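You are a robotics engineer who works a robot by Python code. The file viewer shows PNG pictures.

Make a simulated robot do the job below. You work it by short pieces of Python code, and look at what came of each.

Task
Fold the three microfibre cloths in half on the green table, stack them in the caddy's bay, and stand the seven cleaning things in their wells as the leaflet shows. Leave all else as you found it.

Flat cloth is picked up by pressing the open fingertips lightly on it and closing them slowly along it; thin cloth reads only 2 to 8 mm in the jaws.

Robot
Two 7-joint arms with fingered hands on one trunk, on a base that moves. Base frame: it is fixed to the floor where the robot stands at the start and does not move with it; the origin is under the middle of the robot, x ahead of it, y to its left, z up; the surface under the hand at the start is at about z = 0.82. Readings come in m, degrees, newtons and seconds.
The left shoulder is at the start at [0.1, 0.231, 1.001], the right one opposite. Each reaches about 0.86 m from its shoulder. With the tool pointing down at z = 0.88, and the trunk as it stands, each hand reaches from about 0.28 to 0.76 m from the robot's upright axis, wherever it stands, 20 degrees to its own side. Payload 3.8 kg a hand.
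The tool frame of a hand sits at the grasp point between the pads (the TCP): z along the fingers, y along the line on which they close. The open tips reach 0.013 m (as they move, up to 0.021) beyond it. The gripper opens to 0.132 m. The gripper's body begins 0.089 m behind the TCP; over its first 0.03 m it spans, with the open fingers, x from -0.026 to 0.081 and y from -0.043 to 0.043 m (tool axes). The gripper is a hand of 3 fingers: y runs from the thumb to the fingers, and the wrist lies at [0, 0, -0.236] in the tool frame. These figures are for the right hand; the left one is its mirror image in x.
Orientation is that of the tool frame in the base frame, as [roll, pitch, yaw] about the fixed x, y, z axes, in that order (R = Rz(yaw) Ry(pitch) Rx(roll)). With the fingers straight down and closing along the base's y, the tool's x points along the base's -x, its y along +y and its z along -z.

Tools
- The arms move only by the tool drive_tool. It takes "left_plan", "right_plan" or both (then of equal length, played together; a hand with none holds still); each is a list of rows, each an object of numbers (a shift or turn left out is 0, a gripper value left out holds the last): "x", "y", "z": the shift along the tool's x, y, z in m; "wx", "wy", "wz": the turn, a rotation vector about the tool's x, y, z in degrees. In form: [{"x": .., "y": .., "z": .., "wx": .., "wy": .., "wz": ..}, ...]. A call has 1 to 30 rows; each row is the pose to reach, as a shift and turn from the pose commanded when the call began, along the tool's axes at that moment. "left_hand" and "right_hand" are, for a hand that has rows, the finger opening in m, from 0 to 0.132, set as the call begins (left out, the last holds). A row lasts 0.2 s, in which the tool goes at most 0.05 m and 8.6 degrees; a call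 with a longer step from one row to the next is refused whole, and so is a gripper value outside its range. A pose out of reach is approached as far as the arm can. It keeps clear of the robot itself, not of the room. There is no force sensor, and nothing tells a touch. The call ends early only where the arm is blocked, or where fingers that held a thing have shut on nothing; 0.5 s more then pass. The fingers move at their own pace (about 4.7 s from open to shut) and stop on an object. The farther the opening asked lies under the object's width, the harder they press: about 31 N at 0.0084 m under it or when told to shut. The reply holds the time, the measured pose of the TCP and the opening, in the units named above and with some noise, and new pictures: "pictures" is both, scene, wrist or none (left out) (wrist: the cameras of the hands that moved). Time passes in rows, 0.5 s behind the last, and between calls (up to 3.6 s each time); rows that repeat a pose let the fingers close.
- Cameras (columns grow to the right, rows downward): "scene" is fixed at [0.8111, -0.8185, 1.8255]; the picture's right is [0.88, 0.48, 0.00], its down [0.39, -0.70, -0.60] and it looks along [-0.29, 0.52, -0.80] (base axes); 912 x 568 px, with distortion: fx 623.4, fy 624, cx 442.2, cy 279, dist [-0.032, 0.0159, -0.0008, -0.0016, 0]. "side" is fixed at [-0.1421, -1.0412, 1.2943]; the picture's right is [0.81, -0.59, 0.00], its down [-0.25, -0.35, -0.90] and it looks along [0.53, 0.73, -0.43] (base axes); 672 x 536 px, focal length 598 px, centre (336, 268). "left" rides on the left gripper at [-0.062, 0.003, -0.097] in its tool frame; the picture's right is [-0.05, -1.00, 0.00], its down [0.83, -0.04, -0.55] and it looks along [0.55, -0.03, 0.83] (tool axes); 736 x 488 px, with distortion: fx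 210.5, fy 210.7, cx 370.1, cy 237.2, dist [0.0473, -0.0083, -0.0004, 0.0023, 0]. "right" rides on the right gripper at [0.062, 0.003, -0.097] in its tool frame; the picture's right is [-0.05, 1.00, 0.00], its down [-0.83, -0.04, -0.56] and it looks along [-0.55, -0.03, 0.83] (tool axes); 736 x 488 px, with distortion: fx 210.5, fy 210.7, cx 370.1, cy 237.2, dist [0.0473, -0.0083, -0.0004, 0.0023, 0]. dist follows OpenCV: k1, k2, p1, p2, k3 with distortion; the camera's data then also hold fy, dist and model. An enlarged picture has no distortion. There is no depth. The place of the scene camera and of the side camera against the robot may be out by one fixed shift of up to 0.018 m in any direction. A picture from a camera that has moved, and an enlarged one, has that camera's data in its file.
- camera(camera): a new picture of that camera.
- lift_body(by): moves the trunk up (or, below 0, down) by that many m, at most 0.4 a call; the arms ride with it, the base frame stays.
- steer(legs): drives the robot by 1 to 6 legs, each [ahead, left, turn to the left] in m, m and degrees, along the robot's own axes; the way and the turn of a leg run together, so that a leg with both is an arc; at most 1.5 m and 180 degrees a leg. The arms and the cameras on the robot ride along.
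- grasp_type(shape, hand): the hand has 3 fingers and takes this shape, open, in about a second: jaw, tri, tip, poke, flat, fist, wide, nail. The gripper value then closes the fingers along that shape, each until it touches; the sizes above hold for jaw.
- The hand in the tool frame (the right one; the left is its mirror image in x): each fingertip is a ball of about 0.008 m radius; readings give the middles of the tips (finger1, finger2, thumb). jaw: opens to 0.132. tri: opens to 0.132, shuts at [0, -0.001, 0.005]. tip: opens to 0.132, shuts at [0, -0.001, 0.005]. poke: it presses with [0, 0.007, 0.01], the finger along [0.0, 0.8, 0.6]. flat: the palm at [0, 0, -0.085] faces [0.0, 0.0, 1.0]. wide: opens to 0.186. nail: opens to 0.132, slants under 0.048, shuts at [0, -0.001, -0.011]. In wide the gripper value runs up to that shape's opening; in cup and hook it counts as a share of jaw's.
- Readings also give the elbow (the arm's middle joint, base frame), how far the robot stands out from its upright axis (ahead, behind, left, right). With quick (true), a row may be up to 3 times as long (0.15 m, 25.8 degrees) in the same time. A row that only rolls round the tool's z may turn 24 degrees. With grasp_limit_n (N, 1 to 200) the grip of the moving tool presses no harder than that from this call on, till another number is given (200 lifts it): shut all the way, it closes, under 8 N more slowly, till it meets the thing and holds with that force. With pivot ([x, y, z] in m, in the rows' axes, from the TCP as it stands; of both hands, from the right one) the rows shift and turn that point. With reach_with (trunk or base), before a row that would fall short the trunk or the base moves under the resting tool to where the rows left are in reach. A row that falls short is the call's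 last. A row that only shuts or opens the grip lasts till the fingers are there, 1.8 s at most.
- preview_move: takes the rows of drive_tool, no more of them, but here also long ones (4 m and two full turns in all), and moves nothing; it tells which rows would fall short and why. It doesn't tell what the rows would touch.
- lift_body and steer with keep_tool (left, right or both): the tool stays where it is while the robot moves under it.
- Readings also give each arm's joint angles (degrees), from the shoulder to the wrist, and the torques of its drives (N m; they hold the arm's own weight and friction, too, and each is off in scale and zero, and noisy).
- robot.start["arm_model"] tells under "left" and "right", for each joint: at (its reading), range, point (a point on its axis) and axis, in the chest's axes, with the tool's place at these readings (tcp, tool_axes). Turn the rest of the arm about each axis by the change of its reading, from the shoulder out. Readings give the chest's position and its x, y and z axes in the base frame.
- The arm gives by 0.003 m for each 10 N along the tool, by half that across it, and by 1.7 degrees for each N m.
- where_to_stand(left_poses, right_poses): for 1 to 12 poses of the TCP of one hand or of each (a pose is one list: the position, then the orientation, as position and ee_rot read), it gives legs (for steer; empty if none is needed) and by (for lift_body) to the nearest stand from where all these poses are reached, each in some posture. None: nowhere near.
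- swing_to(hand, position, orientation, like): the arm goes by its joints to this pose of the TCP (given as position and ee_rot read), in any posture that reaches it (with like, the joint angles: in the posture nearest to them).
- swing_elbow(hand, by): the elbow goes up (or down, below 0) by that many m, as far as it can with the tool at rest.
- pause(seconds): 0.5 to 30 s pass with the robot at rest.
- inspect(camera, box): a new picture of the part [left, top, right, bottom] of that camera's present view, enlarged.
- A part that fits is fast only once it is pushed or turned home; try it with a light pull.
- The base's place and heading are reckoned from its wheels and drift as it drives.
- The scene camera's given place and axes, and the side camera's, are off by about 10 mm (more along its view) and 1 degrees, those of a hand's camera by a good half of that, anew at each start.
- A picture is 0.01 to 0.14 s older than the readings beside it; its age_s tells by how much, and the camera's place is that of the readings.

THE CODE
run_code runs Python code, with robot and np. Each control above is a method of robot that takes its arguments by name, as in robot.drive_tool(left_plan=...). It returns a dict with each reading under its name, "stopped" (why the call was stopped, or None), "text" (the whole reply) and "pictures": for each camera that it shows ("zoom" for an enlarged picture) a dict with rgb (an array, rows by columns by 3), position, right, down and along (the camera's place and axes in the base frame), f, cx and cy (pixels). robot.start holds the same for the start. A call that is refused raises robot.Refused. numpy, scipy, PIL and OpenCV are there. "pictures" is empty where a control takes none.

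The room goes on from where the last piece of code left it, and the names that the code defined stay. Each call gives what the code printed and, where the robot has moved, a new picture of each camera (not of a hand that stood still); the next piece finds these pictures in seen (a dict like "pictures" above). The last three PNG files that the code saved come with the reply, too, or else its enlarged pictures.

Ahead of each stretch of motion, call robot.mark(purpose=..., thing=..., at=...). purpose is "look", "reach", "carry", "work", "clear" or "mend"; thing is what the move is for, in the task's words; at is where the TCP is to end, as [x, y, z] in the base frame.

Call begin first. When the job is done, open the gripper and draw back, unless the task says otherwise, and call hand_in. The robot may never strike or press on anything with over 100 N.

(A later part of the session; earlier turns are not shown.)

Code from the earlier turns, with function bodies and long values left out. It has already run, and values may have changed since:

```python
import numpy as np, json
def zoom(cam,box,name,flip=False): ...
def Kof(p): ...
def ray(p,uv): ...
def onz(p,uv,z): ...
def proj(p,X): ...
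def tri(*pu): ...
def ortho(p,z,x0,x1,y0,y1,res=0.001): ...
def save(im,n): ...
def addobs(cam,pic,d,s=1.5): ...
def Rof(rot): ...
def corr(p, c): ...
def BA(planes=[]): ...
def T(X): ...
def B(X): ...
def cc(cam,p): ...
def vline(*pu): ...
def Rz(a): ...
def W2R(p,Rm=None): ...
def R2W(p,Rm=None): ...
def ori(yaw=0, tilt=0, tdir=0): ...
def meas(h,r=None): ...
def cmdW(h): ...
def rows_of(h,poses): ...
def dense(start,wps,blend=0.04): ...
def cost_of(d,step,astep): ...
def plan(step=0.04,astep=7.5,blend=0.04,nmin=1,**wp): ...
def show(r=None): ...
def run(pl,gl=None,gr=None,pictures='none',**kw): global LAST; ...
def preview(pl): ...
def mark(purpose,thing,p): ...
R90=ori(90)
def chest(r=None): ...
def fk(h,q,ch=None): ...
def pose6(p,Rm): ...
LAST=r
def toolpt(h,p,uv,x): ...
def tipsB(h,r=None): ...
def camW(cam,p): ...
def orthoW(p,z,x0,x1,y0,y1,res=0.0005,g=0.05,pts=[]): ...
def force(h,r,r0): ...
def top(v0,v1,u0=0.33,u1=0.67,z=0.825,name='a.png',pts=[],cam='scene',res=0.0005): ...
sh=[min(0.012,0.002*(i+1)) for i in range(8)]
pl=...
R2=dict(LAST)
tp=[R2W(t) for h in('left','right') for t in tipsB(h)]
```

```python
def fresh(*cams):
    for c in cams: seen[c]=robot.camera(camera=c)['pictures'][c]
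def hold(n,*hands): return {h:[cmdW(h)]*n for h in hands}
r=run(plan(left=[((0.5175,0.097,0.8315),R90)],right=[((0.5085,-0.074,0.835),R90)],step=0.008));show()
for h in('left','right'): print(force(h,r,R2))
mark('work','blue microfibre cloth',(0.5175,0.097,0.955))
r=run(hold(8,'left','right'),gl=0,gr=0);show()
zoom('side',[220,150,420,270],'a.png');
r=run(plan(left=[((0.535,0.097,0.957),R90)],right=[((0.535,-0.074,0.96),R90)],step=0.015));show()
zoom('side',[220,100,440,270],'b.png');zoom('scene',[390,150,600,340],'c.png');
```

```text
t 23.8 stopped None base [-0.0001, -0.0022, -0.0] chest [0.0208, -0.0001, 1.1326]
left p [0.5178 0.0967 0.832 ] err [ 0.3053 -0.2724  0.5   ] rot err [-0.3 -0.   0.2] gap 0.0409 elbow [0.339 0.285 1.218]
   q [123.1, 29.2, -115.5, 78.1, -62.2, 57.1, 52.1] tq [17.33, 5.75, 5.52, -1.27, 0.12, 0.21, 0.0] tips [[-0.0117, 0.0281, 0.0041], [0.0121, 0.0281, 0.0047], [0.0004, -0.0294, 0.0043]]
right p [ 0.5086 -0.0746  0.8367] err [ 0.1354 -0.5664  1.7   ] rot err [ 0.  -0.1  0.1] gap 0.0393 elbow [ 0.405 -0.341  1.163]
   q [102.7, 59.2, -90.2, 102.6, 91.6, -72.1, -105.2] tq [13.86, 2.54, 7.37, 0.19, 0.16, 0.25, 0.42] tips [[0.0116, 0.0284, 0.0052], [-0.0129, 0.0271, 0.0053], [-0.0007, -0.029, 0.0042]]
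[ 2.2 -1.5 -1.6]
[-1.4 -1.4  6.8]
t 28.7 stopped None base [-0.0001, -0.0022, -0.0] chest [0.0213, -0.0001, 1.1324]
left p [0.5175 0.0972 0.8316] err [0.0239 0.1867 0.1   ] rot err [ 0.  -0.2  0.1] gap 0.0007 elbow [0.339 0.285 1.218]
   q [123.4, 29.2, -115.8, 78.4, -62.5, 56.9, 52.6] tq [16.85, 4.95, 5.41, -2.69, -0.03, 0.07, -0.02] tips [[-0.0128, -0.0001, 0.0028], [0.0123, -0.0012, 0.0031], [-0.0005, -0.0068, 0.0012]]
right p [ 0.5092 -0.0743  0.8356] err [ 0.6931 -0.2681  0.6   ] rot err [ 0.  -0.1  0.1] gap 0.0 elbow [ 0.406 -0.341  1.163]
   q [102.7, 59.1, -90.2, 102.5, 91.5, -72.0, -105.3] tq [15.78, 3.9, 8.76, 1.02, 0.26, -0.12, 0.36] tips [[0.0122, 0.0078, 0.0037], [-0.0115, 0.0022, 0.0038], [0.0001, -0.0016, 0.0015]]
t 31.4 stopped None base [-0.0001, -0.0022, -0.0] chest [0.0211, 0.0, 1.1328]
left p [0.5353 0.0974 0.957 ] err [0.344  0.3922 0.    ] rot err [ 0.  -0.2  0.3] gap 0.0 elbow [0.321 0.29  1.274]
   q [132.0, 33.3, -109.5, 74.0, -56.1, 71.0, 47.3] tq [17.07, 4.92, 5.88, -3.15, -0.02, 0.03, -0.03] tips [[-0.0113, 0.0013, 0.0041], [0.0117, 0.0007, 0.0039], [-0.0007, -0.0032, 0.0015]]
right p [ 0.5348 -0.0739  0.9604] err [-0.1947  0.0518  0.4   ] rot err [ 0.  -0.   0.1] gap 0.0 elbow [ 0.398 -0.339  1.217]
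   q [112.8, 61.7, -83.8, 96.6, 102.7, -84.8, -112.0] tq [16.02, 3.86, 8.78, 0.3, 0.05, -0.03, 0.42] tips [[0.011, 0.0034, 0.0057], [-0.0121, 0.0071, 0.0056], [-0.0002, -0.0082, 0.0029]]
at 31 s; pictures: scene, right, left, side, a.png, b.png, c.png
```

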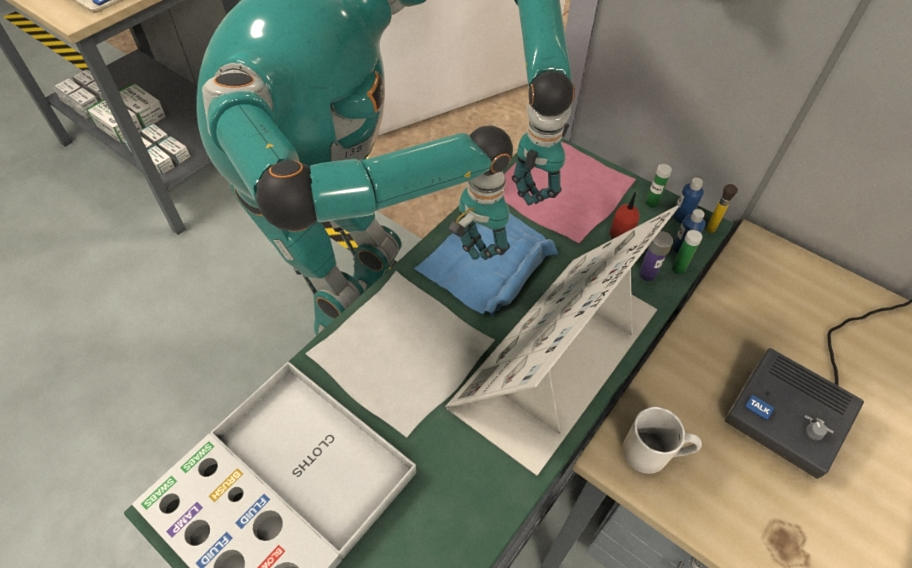

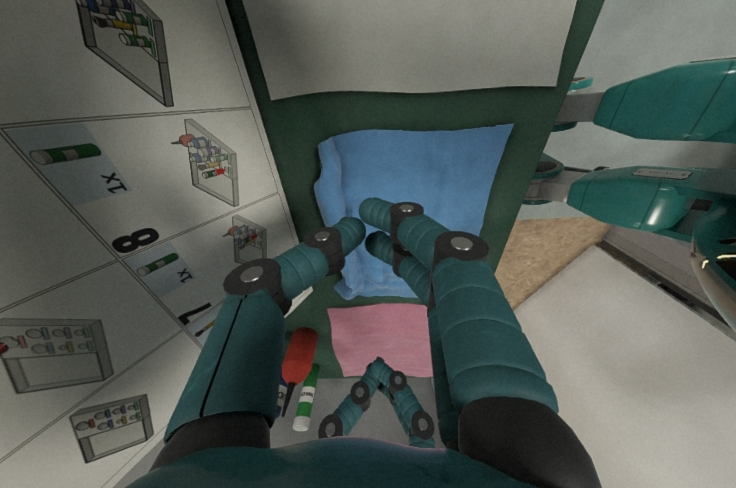

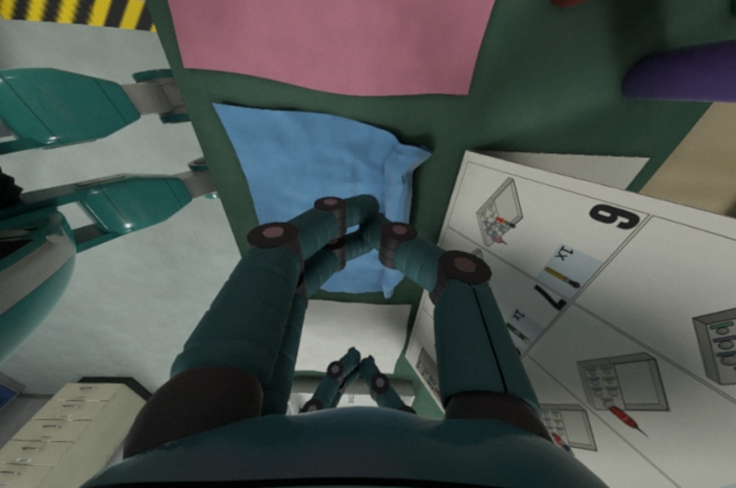

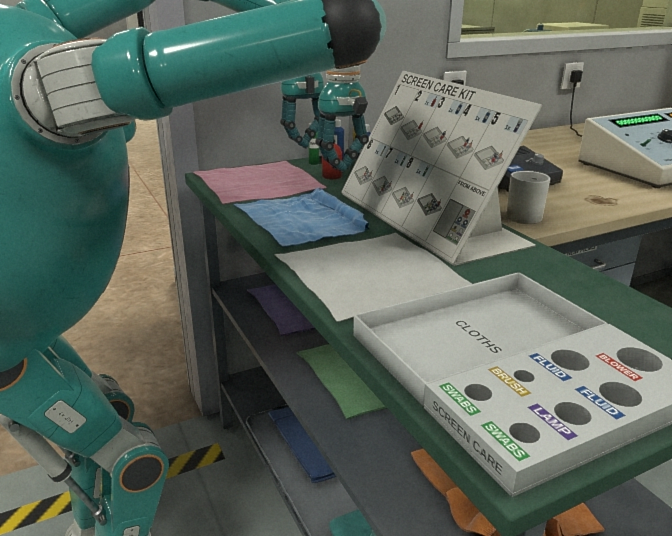

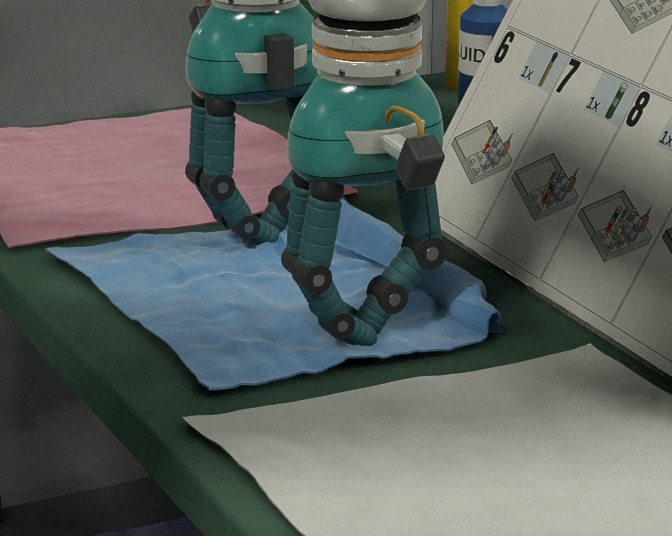

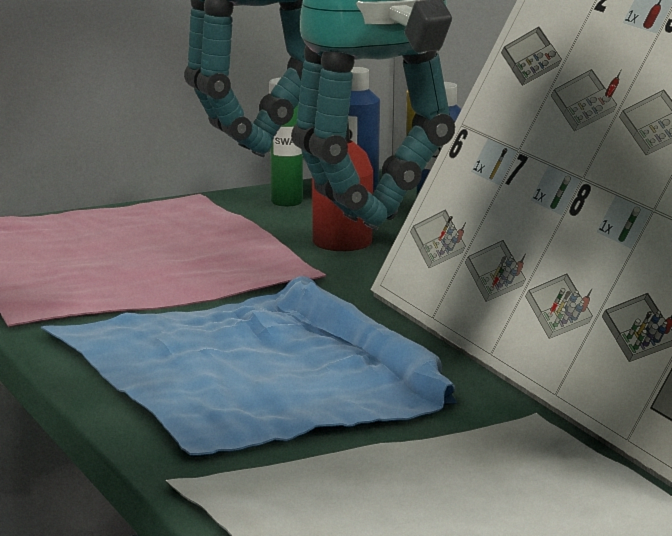

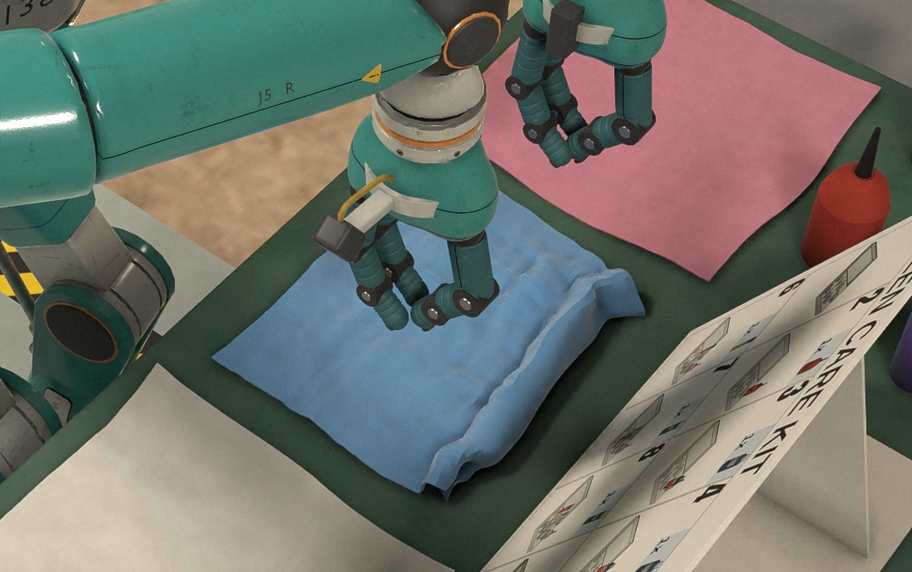

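```python
top(-0.18,0.2,name='a.png')
zoom('side',[315,130,375,190],'b.png')
fresh('left','right')
save(np.hstack([orthoW(camW('left',seen['left']),0.823,0.33,0.67,-0.18,0.2),orthoW(camW('right',seen['right']),0.825,0.33,0.67,-0.18,0.2)]),'c.png')
```

```text
at 31 s; pictures: a.png, b.png, c.png
```

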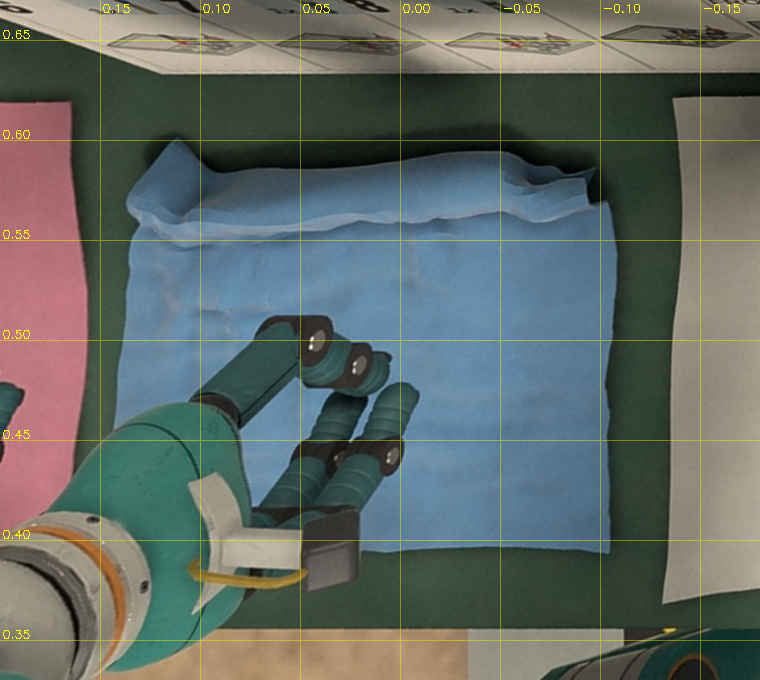

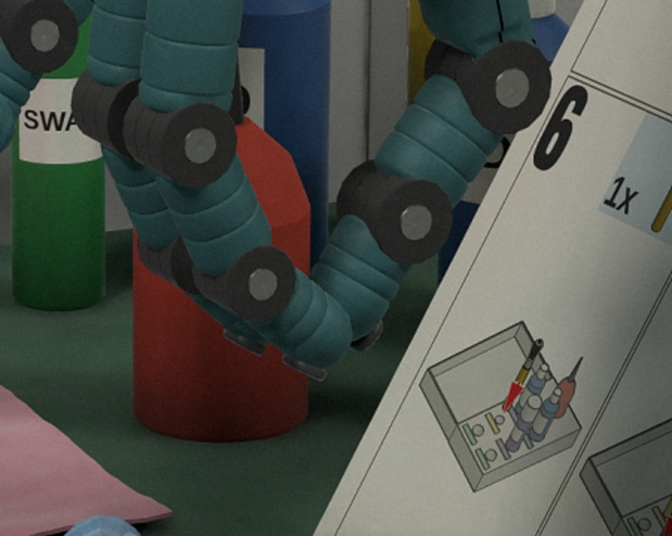

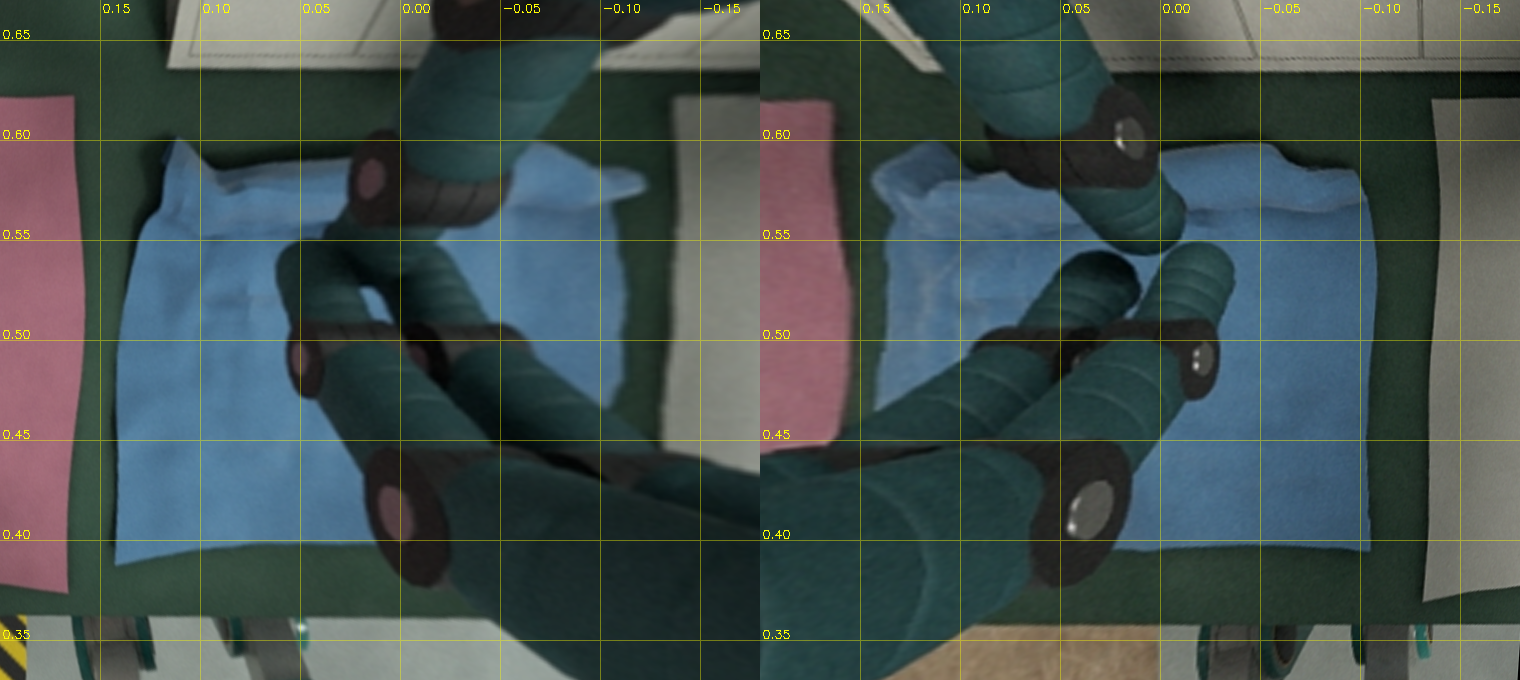

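```python
RP=ori(90,-2)
mark('mend','blue microfibre cloth',(0.511,0.095,0.83))
r=run(plan(left=[((0.508,0.093,0.845),RP)],right=[((0.517,-0.074,0.849),RP)],step=0.015,nmin=10),gl=0.05,gr=0.05);R2=dict(LAST)
r=run(plan(left=[((0.510,0.093,0.829),RP)],right=[((0.518,-0.074,0.834),RP)],step=0.006));show()
for h in('left','right'): print(force(h,r,R2))
zoom('side',[275,165,375,240],'a.png');
```

```text
t 35.4 stopped None base [-0.0001, -0.0022, -0.0] chest [0.0202, 0.0004, 1.1329]
left p [0.5113 0.0927 0.8323] err [ 1.2954 -0.3273  3.3   ] rot err [ 0.2 -0.7  0.2] gap 0.0498 elbow [0.34  0.28  1.217]
   q [123.0, 28.3, -115.3, 77.5, -61.2, 58.4, 52.1] tq [13.95, 3.55, 4.28, -0.29, 0.27, -0.14, 0.0] tips [[-0.0127, 0.0329, 0.0052], [0.011, 0.0327, 0.0057], [0.0002, -0.0337, 0.0028]]
right p [ 0.5182 -0.0736  0.8366] err [0.2161 0.3611 2.6   ] rot err [ 0.1 -0.4  0.1] gap 0.0505 elbow [ 0.408 -0.335  1.16 ]
   q [102.2, 57.9, -89.5, 98.3, 94.0, -73.1, -108.9] tq [13.08, 2.61, 6.36, 1.46, 0.34, 0.03, 0.47] tips [[0.0123, 0.0331, 0.0052], [-0.0124, 0.0323, 0.0061], [-0.0003, -0.0342, 0.0038]]
[ 2.3 -0.   5.8]
[ 1.1 -0.6  7.2]
at 35 s; pictures: scene, right, left, side, a.png
```

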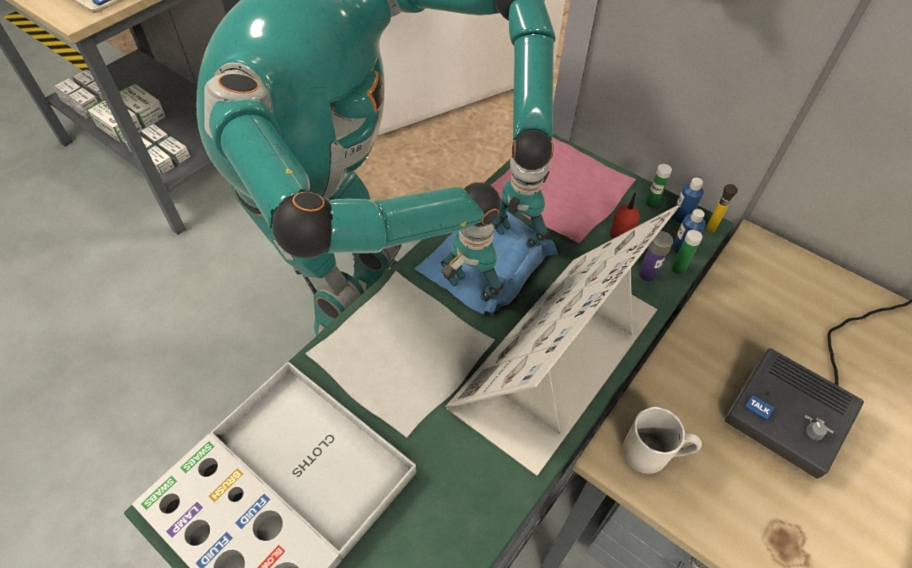

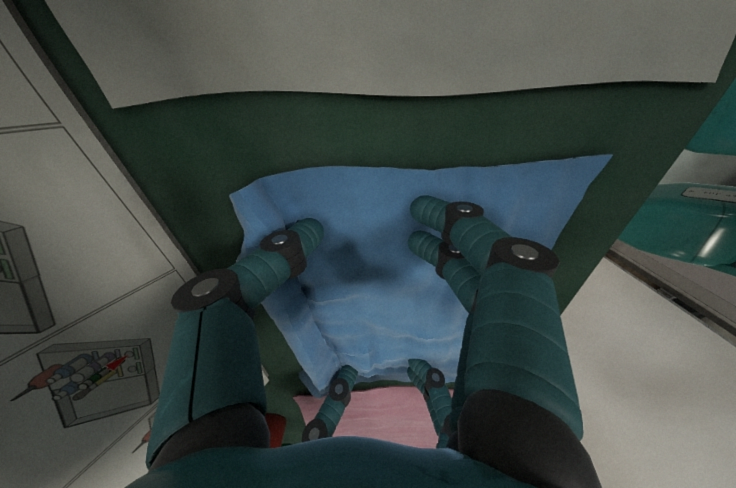

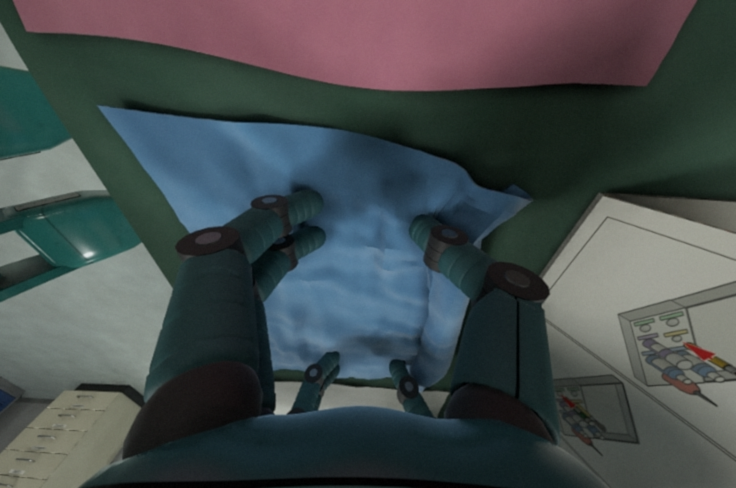

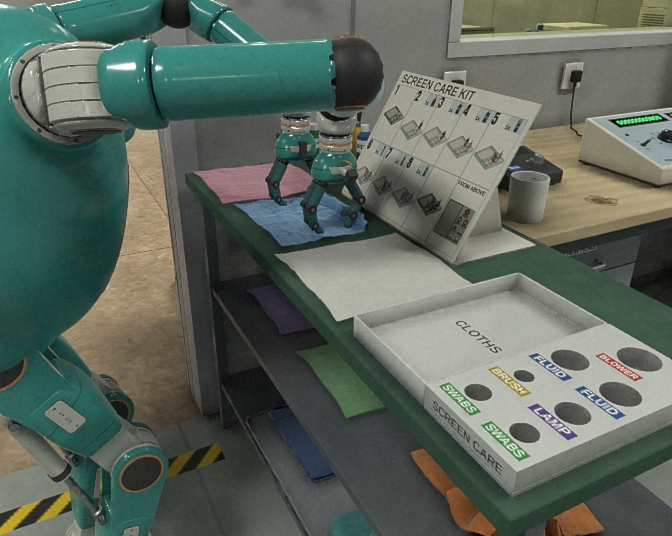

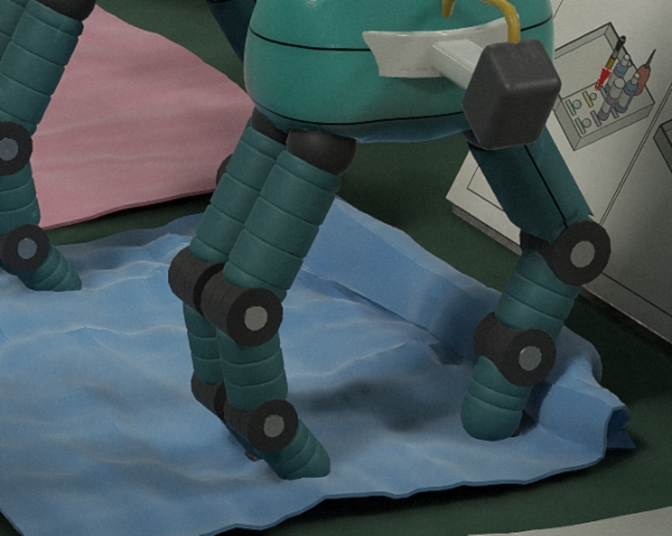

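```python
mark('work','blue microfibre cloth',(0.51,0.093,0.83))
pl={'left':[(np.array([0.510,0.093,0.8295+0.0001*i]),RP) for i in range(5)],'right':[(np.array([0.518,-0.074,0.8342+0.0001*i]),RP) for i in range(5)]}
r=run(pl,gl=0.022,gr=0.022);show()
for h in('left','right'): print(force(h,r,R2))
zoom('side',[275,165,375,240],'a.png');zoom('right',[230,130,500,400],'b.png');zoom('left',[240,110,510,400],'c.png');
```

```text
t 37.7 stopped None base [-0.0001, -0.0022, -0.0] chest [0.0203, 0.0003, 1.1327]
left p [0.5091 0.0923 0.8323] err [-0.8732 -0.6979  2.4   ] rot err [ 0.2 -0.1  0.1] gap 0.0231 elbow [0.339 0.281 1.216]
   q [123.0, 28.4, -115.2, 77.5, -60.8, 58.8, 51.7] tq [16.21, 5.45, 4.55, -2.14, -0.39, -0.38, 0.05] tips [[-0.0125, 0.0203, 0.005], [0.0121, 0.0201, 0.0056], [0.0002, -0.0202, 0.0027]]
right p [ 0.5166 -0.074   0.8362] err [-1.4428 -0.0239  1.6   ] rot err [0.1 0.1 0.1] gap 0.0224 elbow [ 0.408 -0.334  1.159]
   q [102.1, 57.8, -89.4, 98.1, 94.6, -73.3, -109.3] tq [15.46, 4.12, 7.84, 0.36, -0.07, 0.19, 0.36] tips [[0.0116, 0.0189, 0.0049], [-0.0117, 0.0191, 0.0054], [-0.0001, -0.0183, 0.0028]]
[-1.  -1.4  2.5]
[-1.5  0.1  2.8]
at 38 s; pictures: scene, right, left, side, a.png, b.png, c.png
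```

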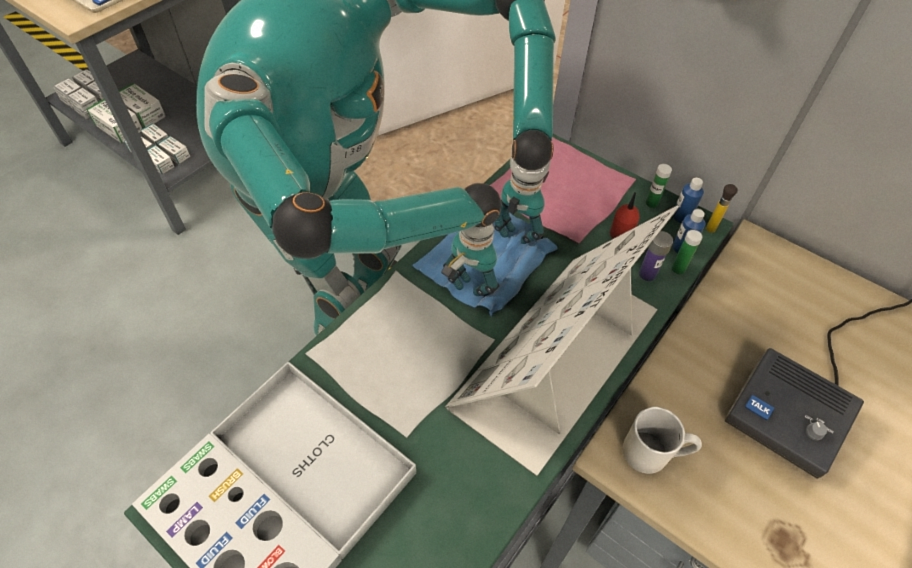

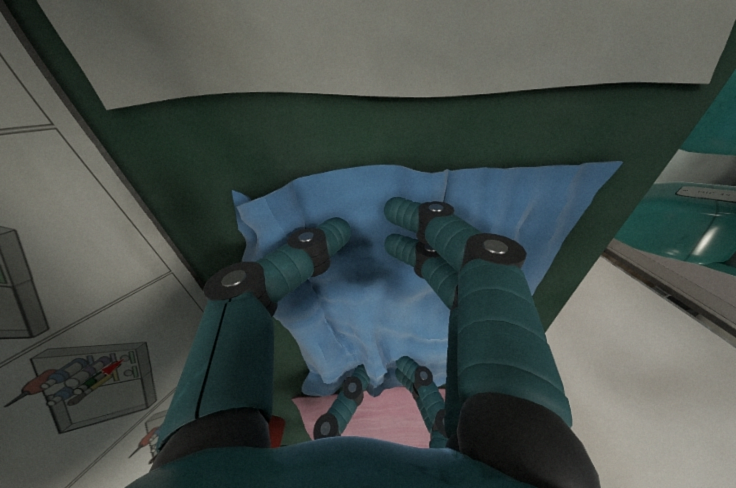

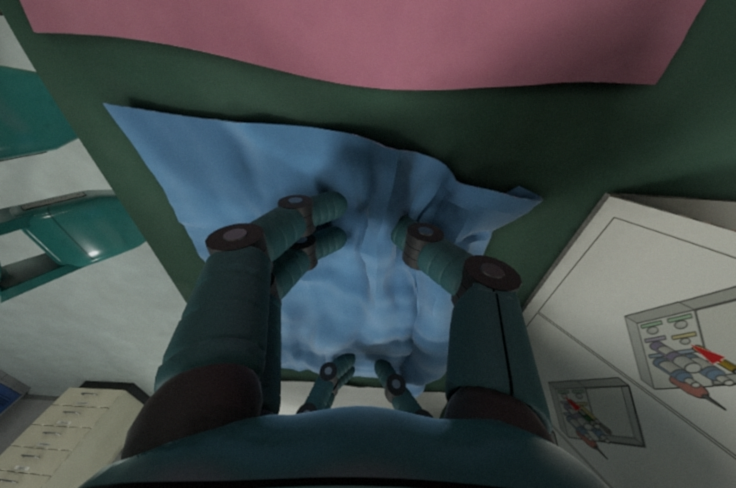

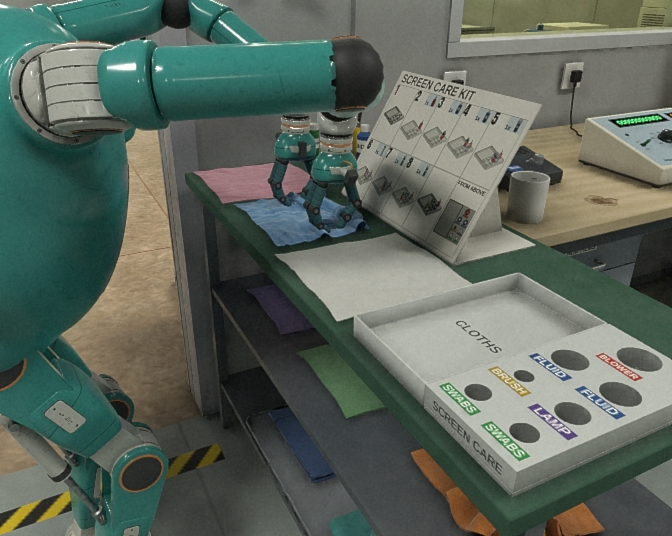

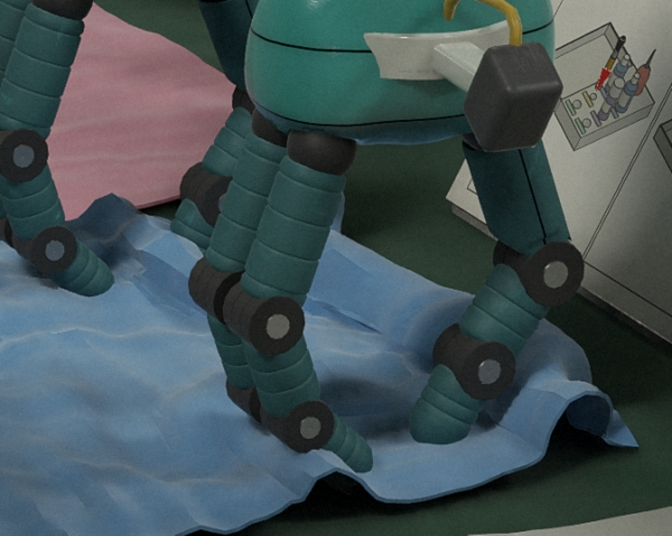

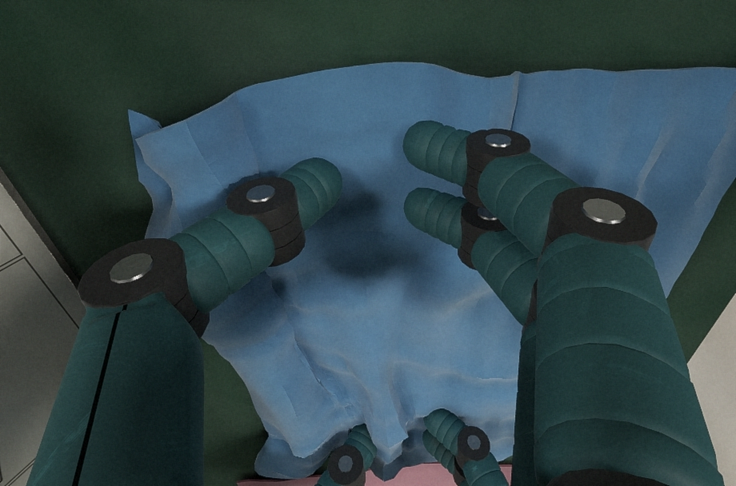

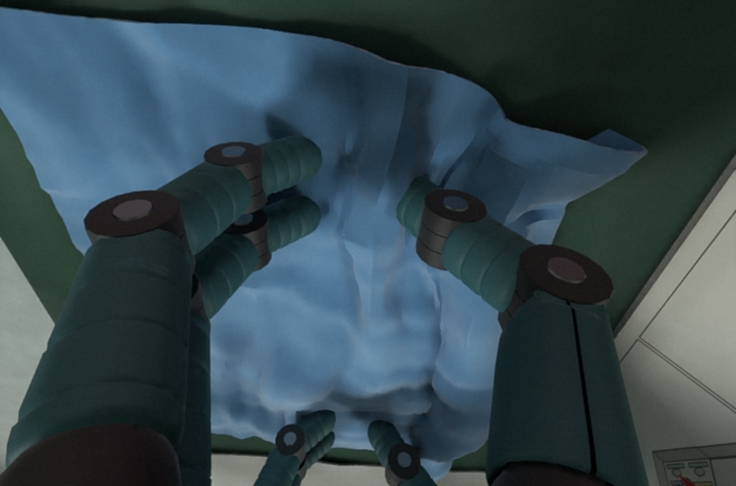

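```python
RP=ori(90,-0.8)
mark('mend','blue microfibre cloth',(0.504,-0.074,0.832))
r=run(plan(right=[((0.518,-0.074,0.846),RP)],step=0.006))
r=run(plan(right=[((0.504,-0.074,0.847),RP),((0.504,-0.074,0.843),RP)],nmin=8,blend=0.005),gr=0.07)
r=run(plan(left=[((0.510,0.093,0.828),RP)],right=[((0.504,-0.074,0.832),RP)],step=0.006));show()
for h in('left','right'): print(force(h,r,R2))
mark('work','blue microfibre cloth',(0.504,-0.074,0.832))
r=run({'right':[(np.array([0.504,-0.074,0.832-0.00005*i]),RP) for i in range(8)]},gr=0.025);show()
for h in('left','right'): print(force(h,r,R2))
zoom('side',[275,165,375,240],'a.png');zoom('right',[230,130,500,400],'b.png');
```

```text
t 42.2 stopped None base [-0.0001, -0.0022, -0.0] chest [0.02, 0.0, 1.1323]
left p [0.5102 0.093  0.8312] err [ 0.2254 -0.0029  3.2   ] rot err [-0.1  0.1  0.1] gap 0.0168 elbow [0.339 0.283 1.218]
   q [123.3, 28.8, -115.5, 78.6, -61.7, 57.5, 52.7] tq [13.95, 4.27, 4.26, -1.25, 0.18, -0.03, -0.06] tips [[-0.0127, 0.0144, 0.0041], [0.0118, 0.0132, 0.0044], [0.0, -0.0156, 0.0029]]
right p [ 0.5037 -0.0738  0.8361] err [-0.267   0.2188  4.1   ] rot err [-0.1 -0.1  0.1] gap 0.0696 elbow [ 0.406 -0.34   1.164]
   q [102.9, 59.0, -90.5, 102.6, 92.4, -72.1, -105.3] tq [12.54, 2.14, 6.26, -0.03, 0.06, 0.26, 0.45] tips [[0.0124, 0.0431, 0.0046], [-0.0123, 0.0437, 0.0054], [-0.0002, -0.0429, 0.0036]]
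[ 0.6 -0.6  6. ]
[-2.6 -2.3 11.3]
t 45.1 stopped None base [-0.0001, -0.0022, -0.0] chest [0.0202, 0.0, 1.1321]
left p [0.51   0.093  0.8313] err [ 0.0283 -0.0366  3.3   ] rot err [-0.1  0.1  0.1] gap 0.0165 elbow [0.339 0.283 1.218]
   q [123.4, 28.9, -115.5, 78.7, -61.8, 57.5, 52.8] tq [14.27, 4.22, 4.17, -1.11, 0.03, -0.01, -0.05] tips [[-0.0119, 0.0135, 0.0053], [0.0112, 0.0136, 0.0045], [0.0, -0.0156, 0.0029]]
right p [ 0.504  -0.0734  0.8353] err [-0.0219  0.5651  3.65  ] rot err [ 0.1 -0.1 -0. ] gap 0.0109 elbow [ 0.406 -0.339  1.163]
   q [102.8, 59.0, -90.5, 102.6, 92.4, -72.0, -105.3] tq [13.57, 3.12, 6.81, 0.46, -0.1, 0.27, 0.42] tips [[0.0113, 0.012, 0.0035], [-0.0122, 0.0107, 0.004], [0.0006, -0.0109, 0.0029]]
[ 0.9 -0.8  5.5]
[-1.6 -1.   7.7]
at 45 s; pictures: scene, right, left, side, a.png, b.png
```

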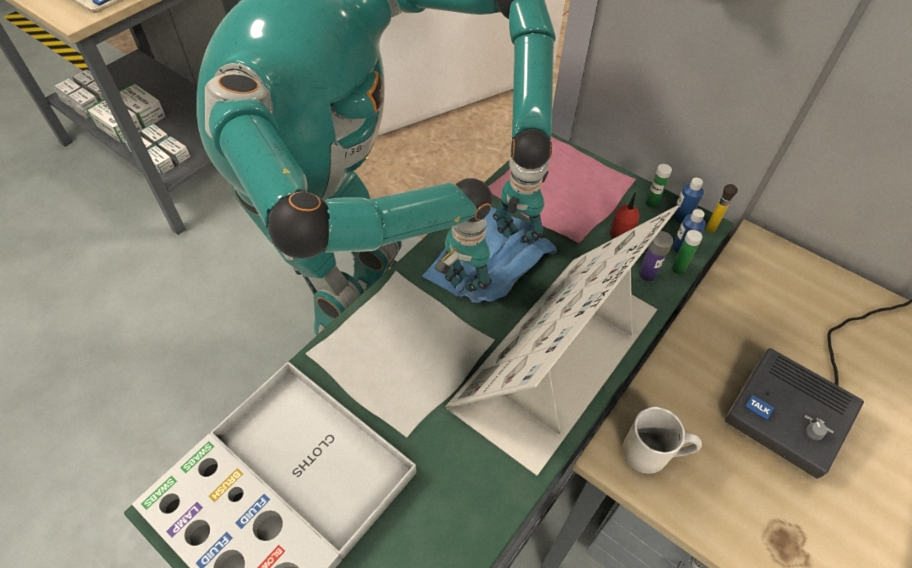

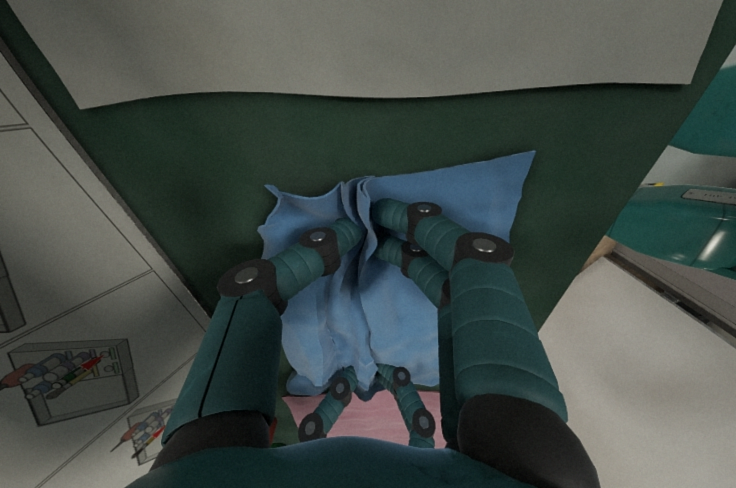

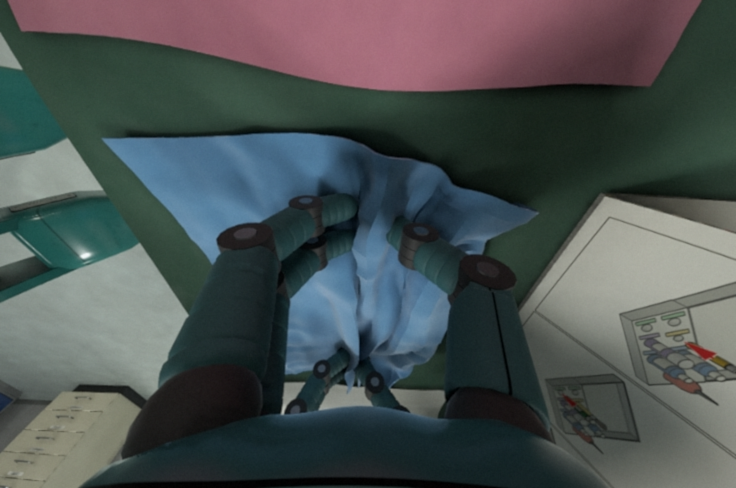

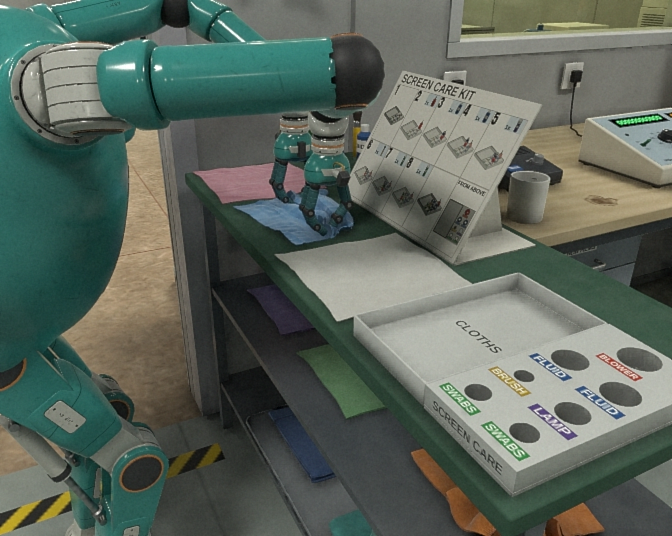

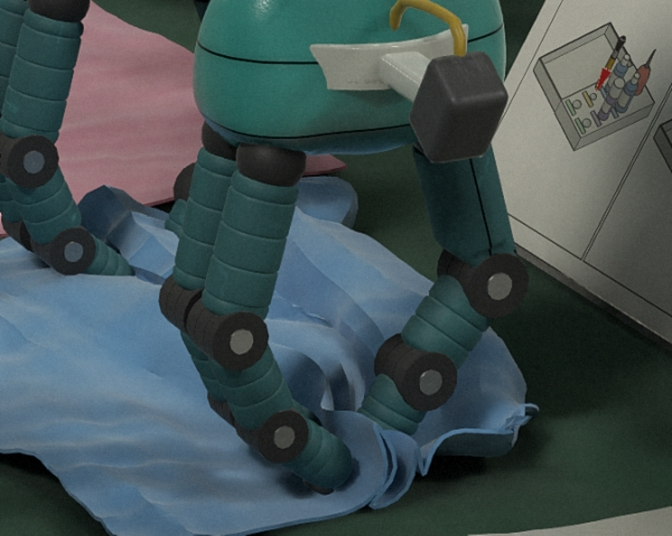

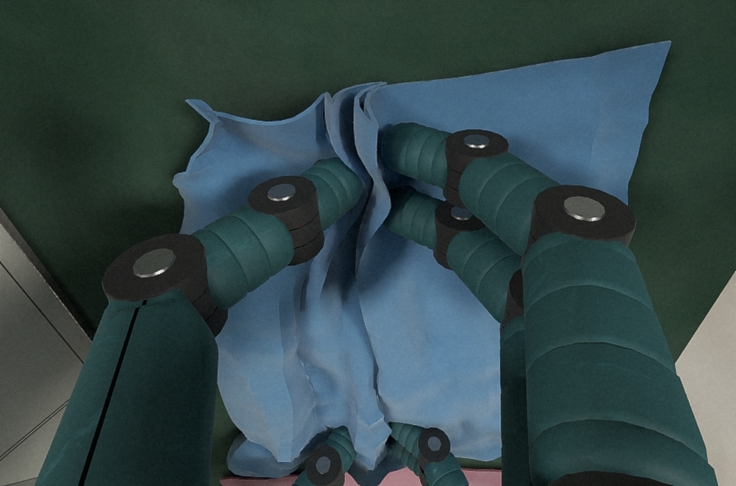

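```python
RV=ori(90,0)
mark('work','blue microfibre cloth',(0.52,0.093,0.88))
pl={'left':[(np.array([0.510,0.093,0.8283+0.0003*i]),RP) for i in range(4)],'right':[(np.array([0.504,-0.074,0.832+0.0004*i]),RP) for i in range(4)]}
r=run(pl,gl=0,gr=0);show()
r=run(plan(left=[((0.515,0.093,0.87),RV)],right=[((0.512,-0.074,0.874),RV)],step=0.01));show()
zoom('side',[230,140,400,260],'a.png');zoom('scene',[390,170,600,340],'c.png');
```

```text
t 46.5 stopped None base [-0.0001, -0.0022, -0.0] chest [0.0205, -0.0002, 1.132]
left p [0.5101 0.0925 0.8298] err [ 0.1125 -0.5294  0.6   ] rot err [-0.2  0.1 -0. ] gap 0.0083 elbow [0.339 0.283 1.217]
   q [123.3, 28.9, -115.5, 78.8, -61.8, 57.3, 52.7] tq [16.79, 6.71, 4.49, -2.36, -0.4, 0.48, 0.03] tips [[-0.0116, 0.0061, 0.0035], [0.0119, 0.0049, 0.0025], [-0.0003, -0.0057, -0.0005]]
right p [ 0.503  -0.0734  0.8359] err [-1.0413  0.5938  2.7   ] rot err [0.1 0.1 0.1] gap 0.0083 elbow [ 0.406 -0.339  1.163]
   q [102.9, 59.1, -90.4, 102.7, 92.6, -72.2, -105.3] tq [13.76, 3.55, 7.13, -0.44, -0.62, 0.24, 0.45] tips [[0.0119, 0.0076, 0.003], [-0.0116, 0.0092, 0.0032], [-0.0005, -0.0055, 0.0002]]
t 48.2 stopped None base [-0.0001, -0.0022, -0.0] chest [0.0214, -0.0001, 1.1321]
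left p [0.5152 0.0921 0.8707] err [ 0.2432 -0.8698  0.7   ] rot err [-0.3  0.1 -0. ] gap 0.0066 elbow [0.333 0.289 1.241]
   q [126.8, 31.1, -113.7, 79.9, -60.4, 60.4, 52.3] tq [16.75, 6.61, 5.07, -2.68, -0.31, 0.56, -0.03] tips [[-0.0116, 0.0061, 0.0035], [0.0119, 0.0049, 0.0025], [-0.0003, -0.0057, -0.0005]]
right p [ 0.5115 -0.0735  0.8741] err [-0.5086  0.5305  0.1   ] rot err [0.1 0.1 0.1] gap 0.0073 elbow [ 0.403 -0.343  1.181]
   q [105.8, 60.7, -88.0, 102.9, 95.2, -75.8, -106.4] tq [15.75, 4.94, 8.16, 0.11, -0.04, -0.62, 0.41] tips [[0.0119, 0.0076, 0.003], [-0.0119, 0.0079, 0.0039], [-0.0005, -0.0055, 0.0002]]
at 48 s; pictures: scene, right, left, side, a.png, c.png
```

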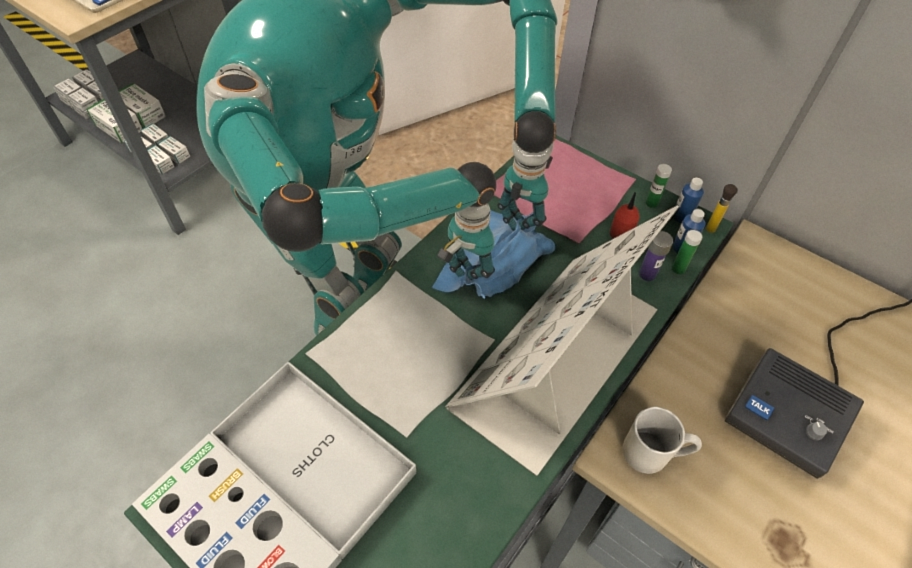

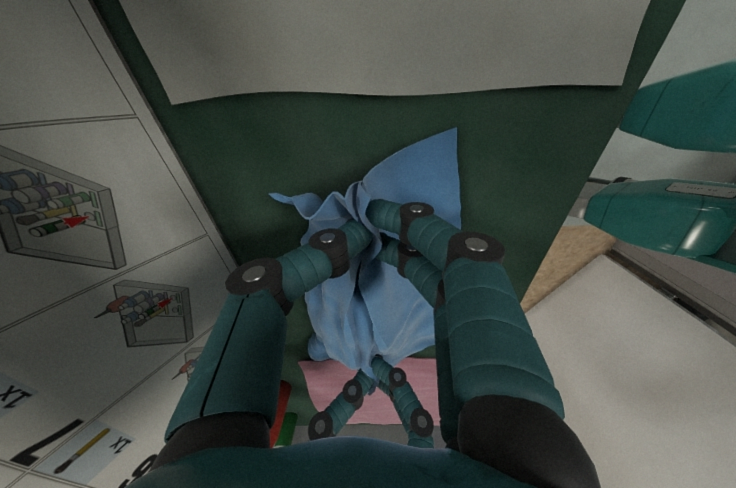

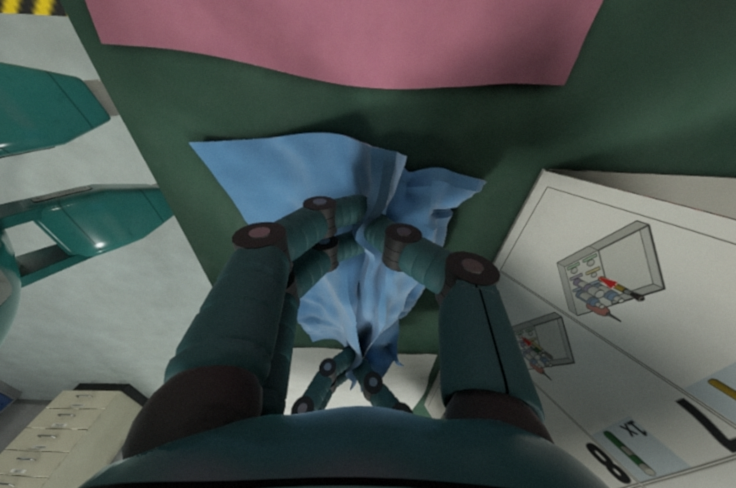

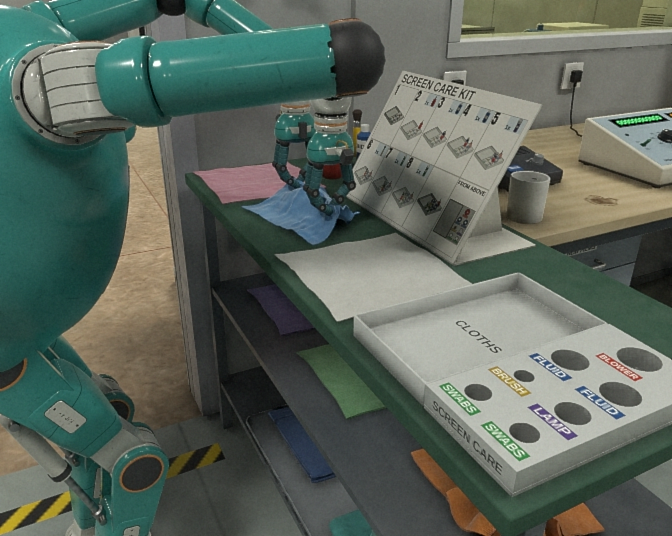

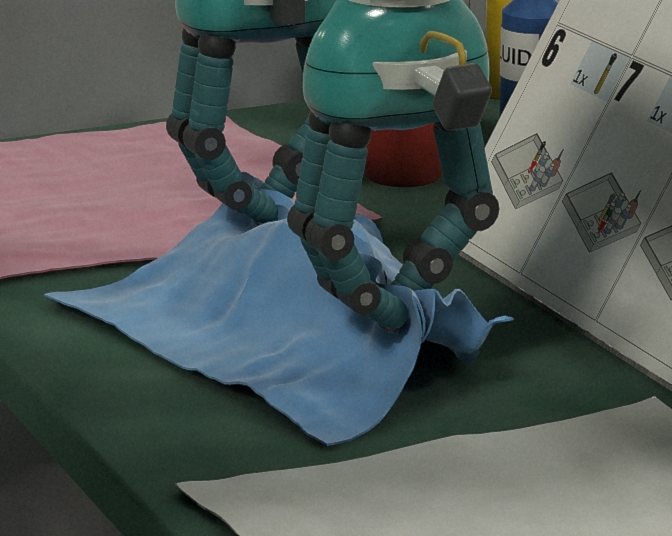

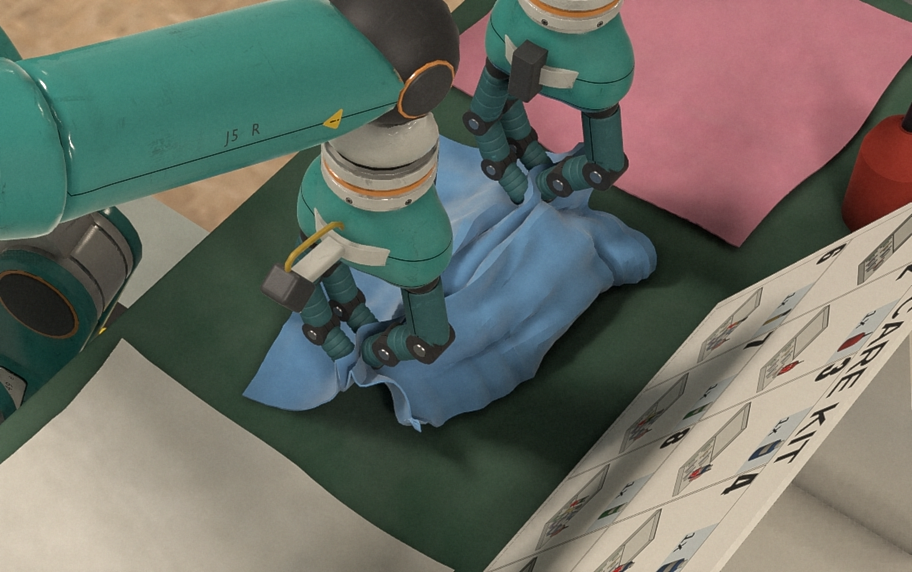

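```python
mark('work','blue microfibre cloth',(0.56,0.095,0.955))
r=run(plan(left=[((0.525,0.095,0.93),RV),((0.56,0.096,0.955),RV)],right=[((0.525,-0.075,0.934),RV),((0.56,-0.076,0.959),RV)],step=0.02));show()
zoom('side',[250,110,420,260],'a.png');zoom('scene',[410,160,620,330],'c.png');
```

```text
t 50.4 stopped None base [-0.0001, -0.0022, -0.0] chest [0.0211, -0.0, 1.1329]
left p [0.5601 0.0945 0.9554] err [ 0.0818 -1.4809  0.4   ] rot err [-0.3  0.2 -0. ] gap 0.0066 elbow [0.33  0.273 1.257]
   q [129.6, 29.5, -108.7, 64.4, -55.1, 74.0, 42.2] tq [17.59, 8.02, 3.99, -3.39, -0.85, 0.81, 0.07] tips [[-0.0116, 0.0061, 0.0035], [0.0119, 0.0049, 0.0025], [-0.0003, -0.0057, -0.0005]]
right p [ 0.5594 -0.0743  0.9595] err [-0.5824  1.6936  0.5   ] rot err [0.2 0.1 0.2] gap 0.0073 elbow [ 0.402 -0.329  1.213]
   q [112.4, 59.7, -83.9, 90.2, 102.7, -85.3, -116.5] tq [16.37, 4.45, 8.01, -0.79, -0.44, -0.97, 0.41] tips [[0.0119, 0.0076, 0.003], [-0.0119, 0.0079, 0.0039], [-0.0005, -0.0055, 0.0002]]
at 51 s; pictures: scene, right, left, side, a.png, c.png
```

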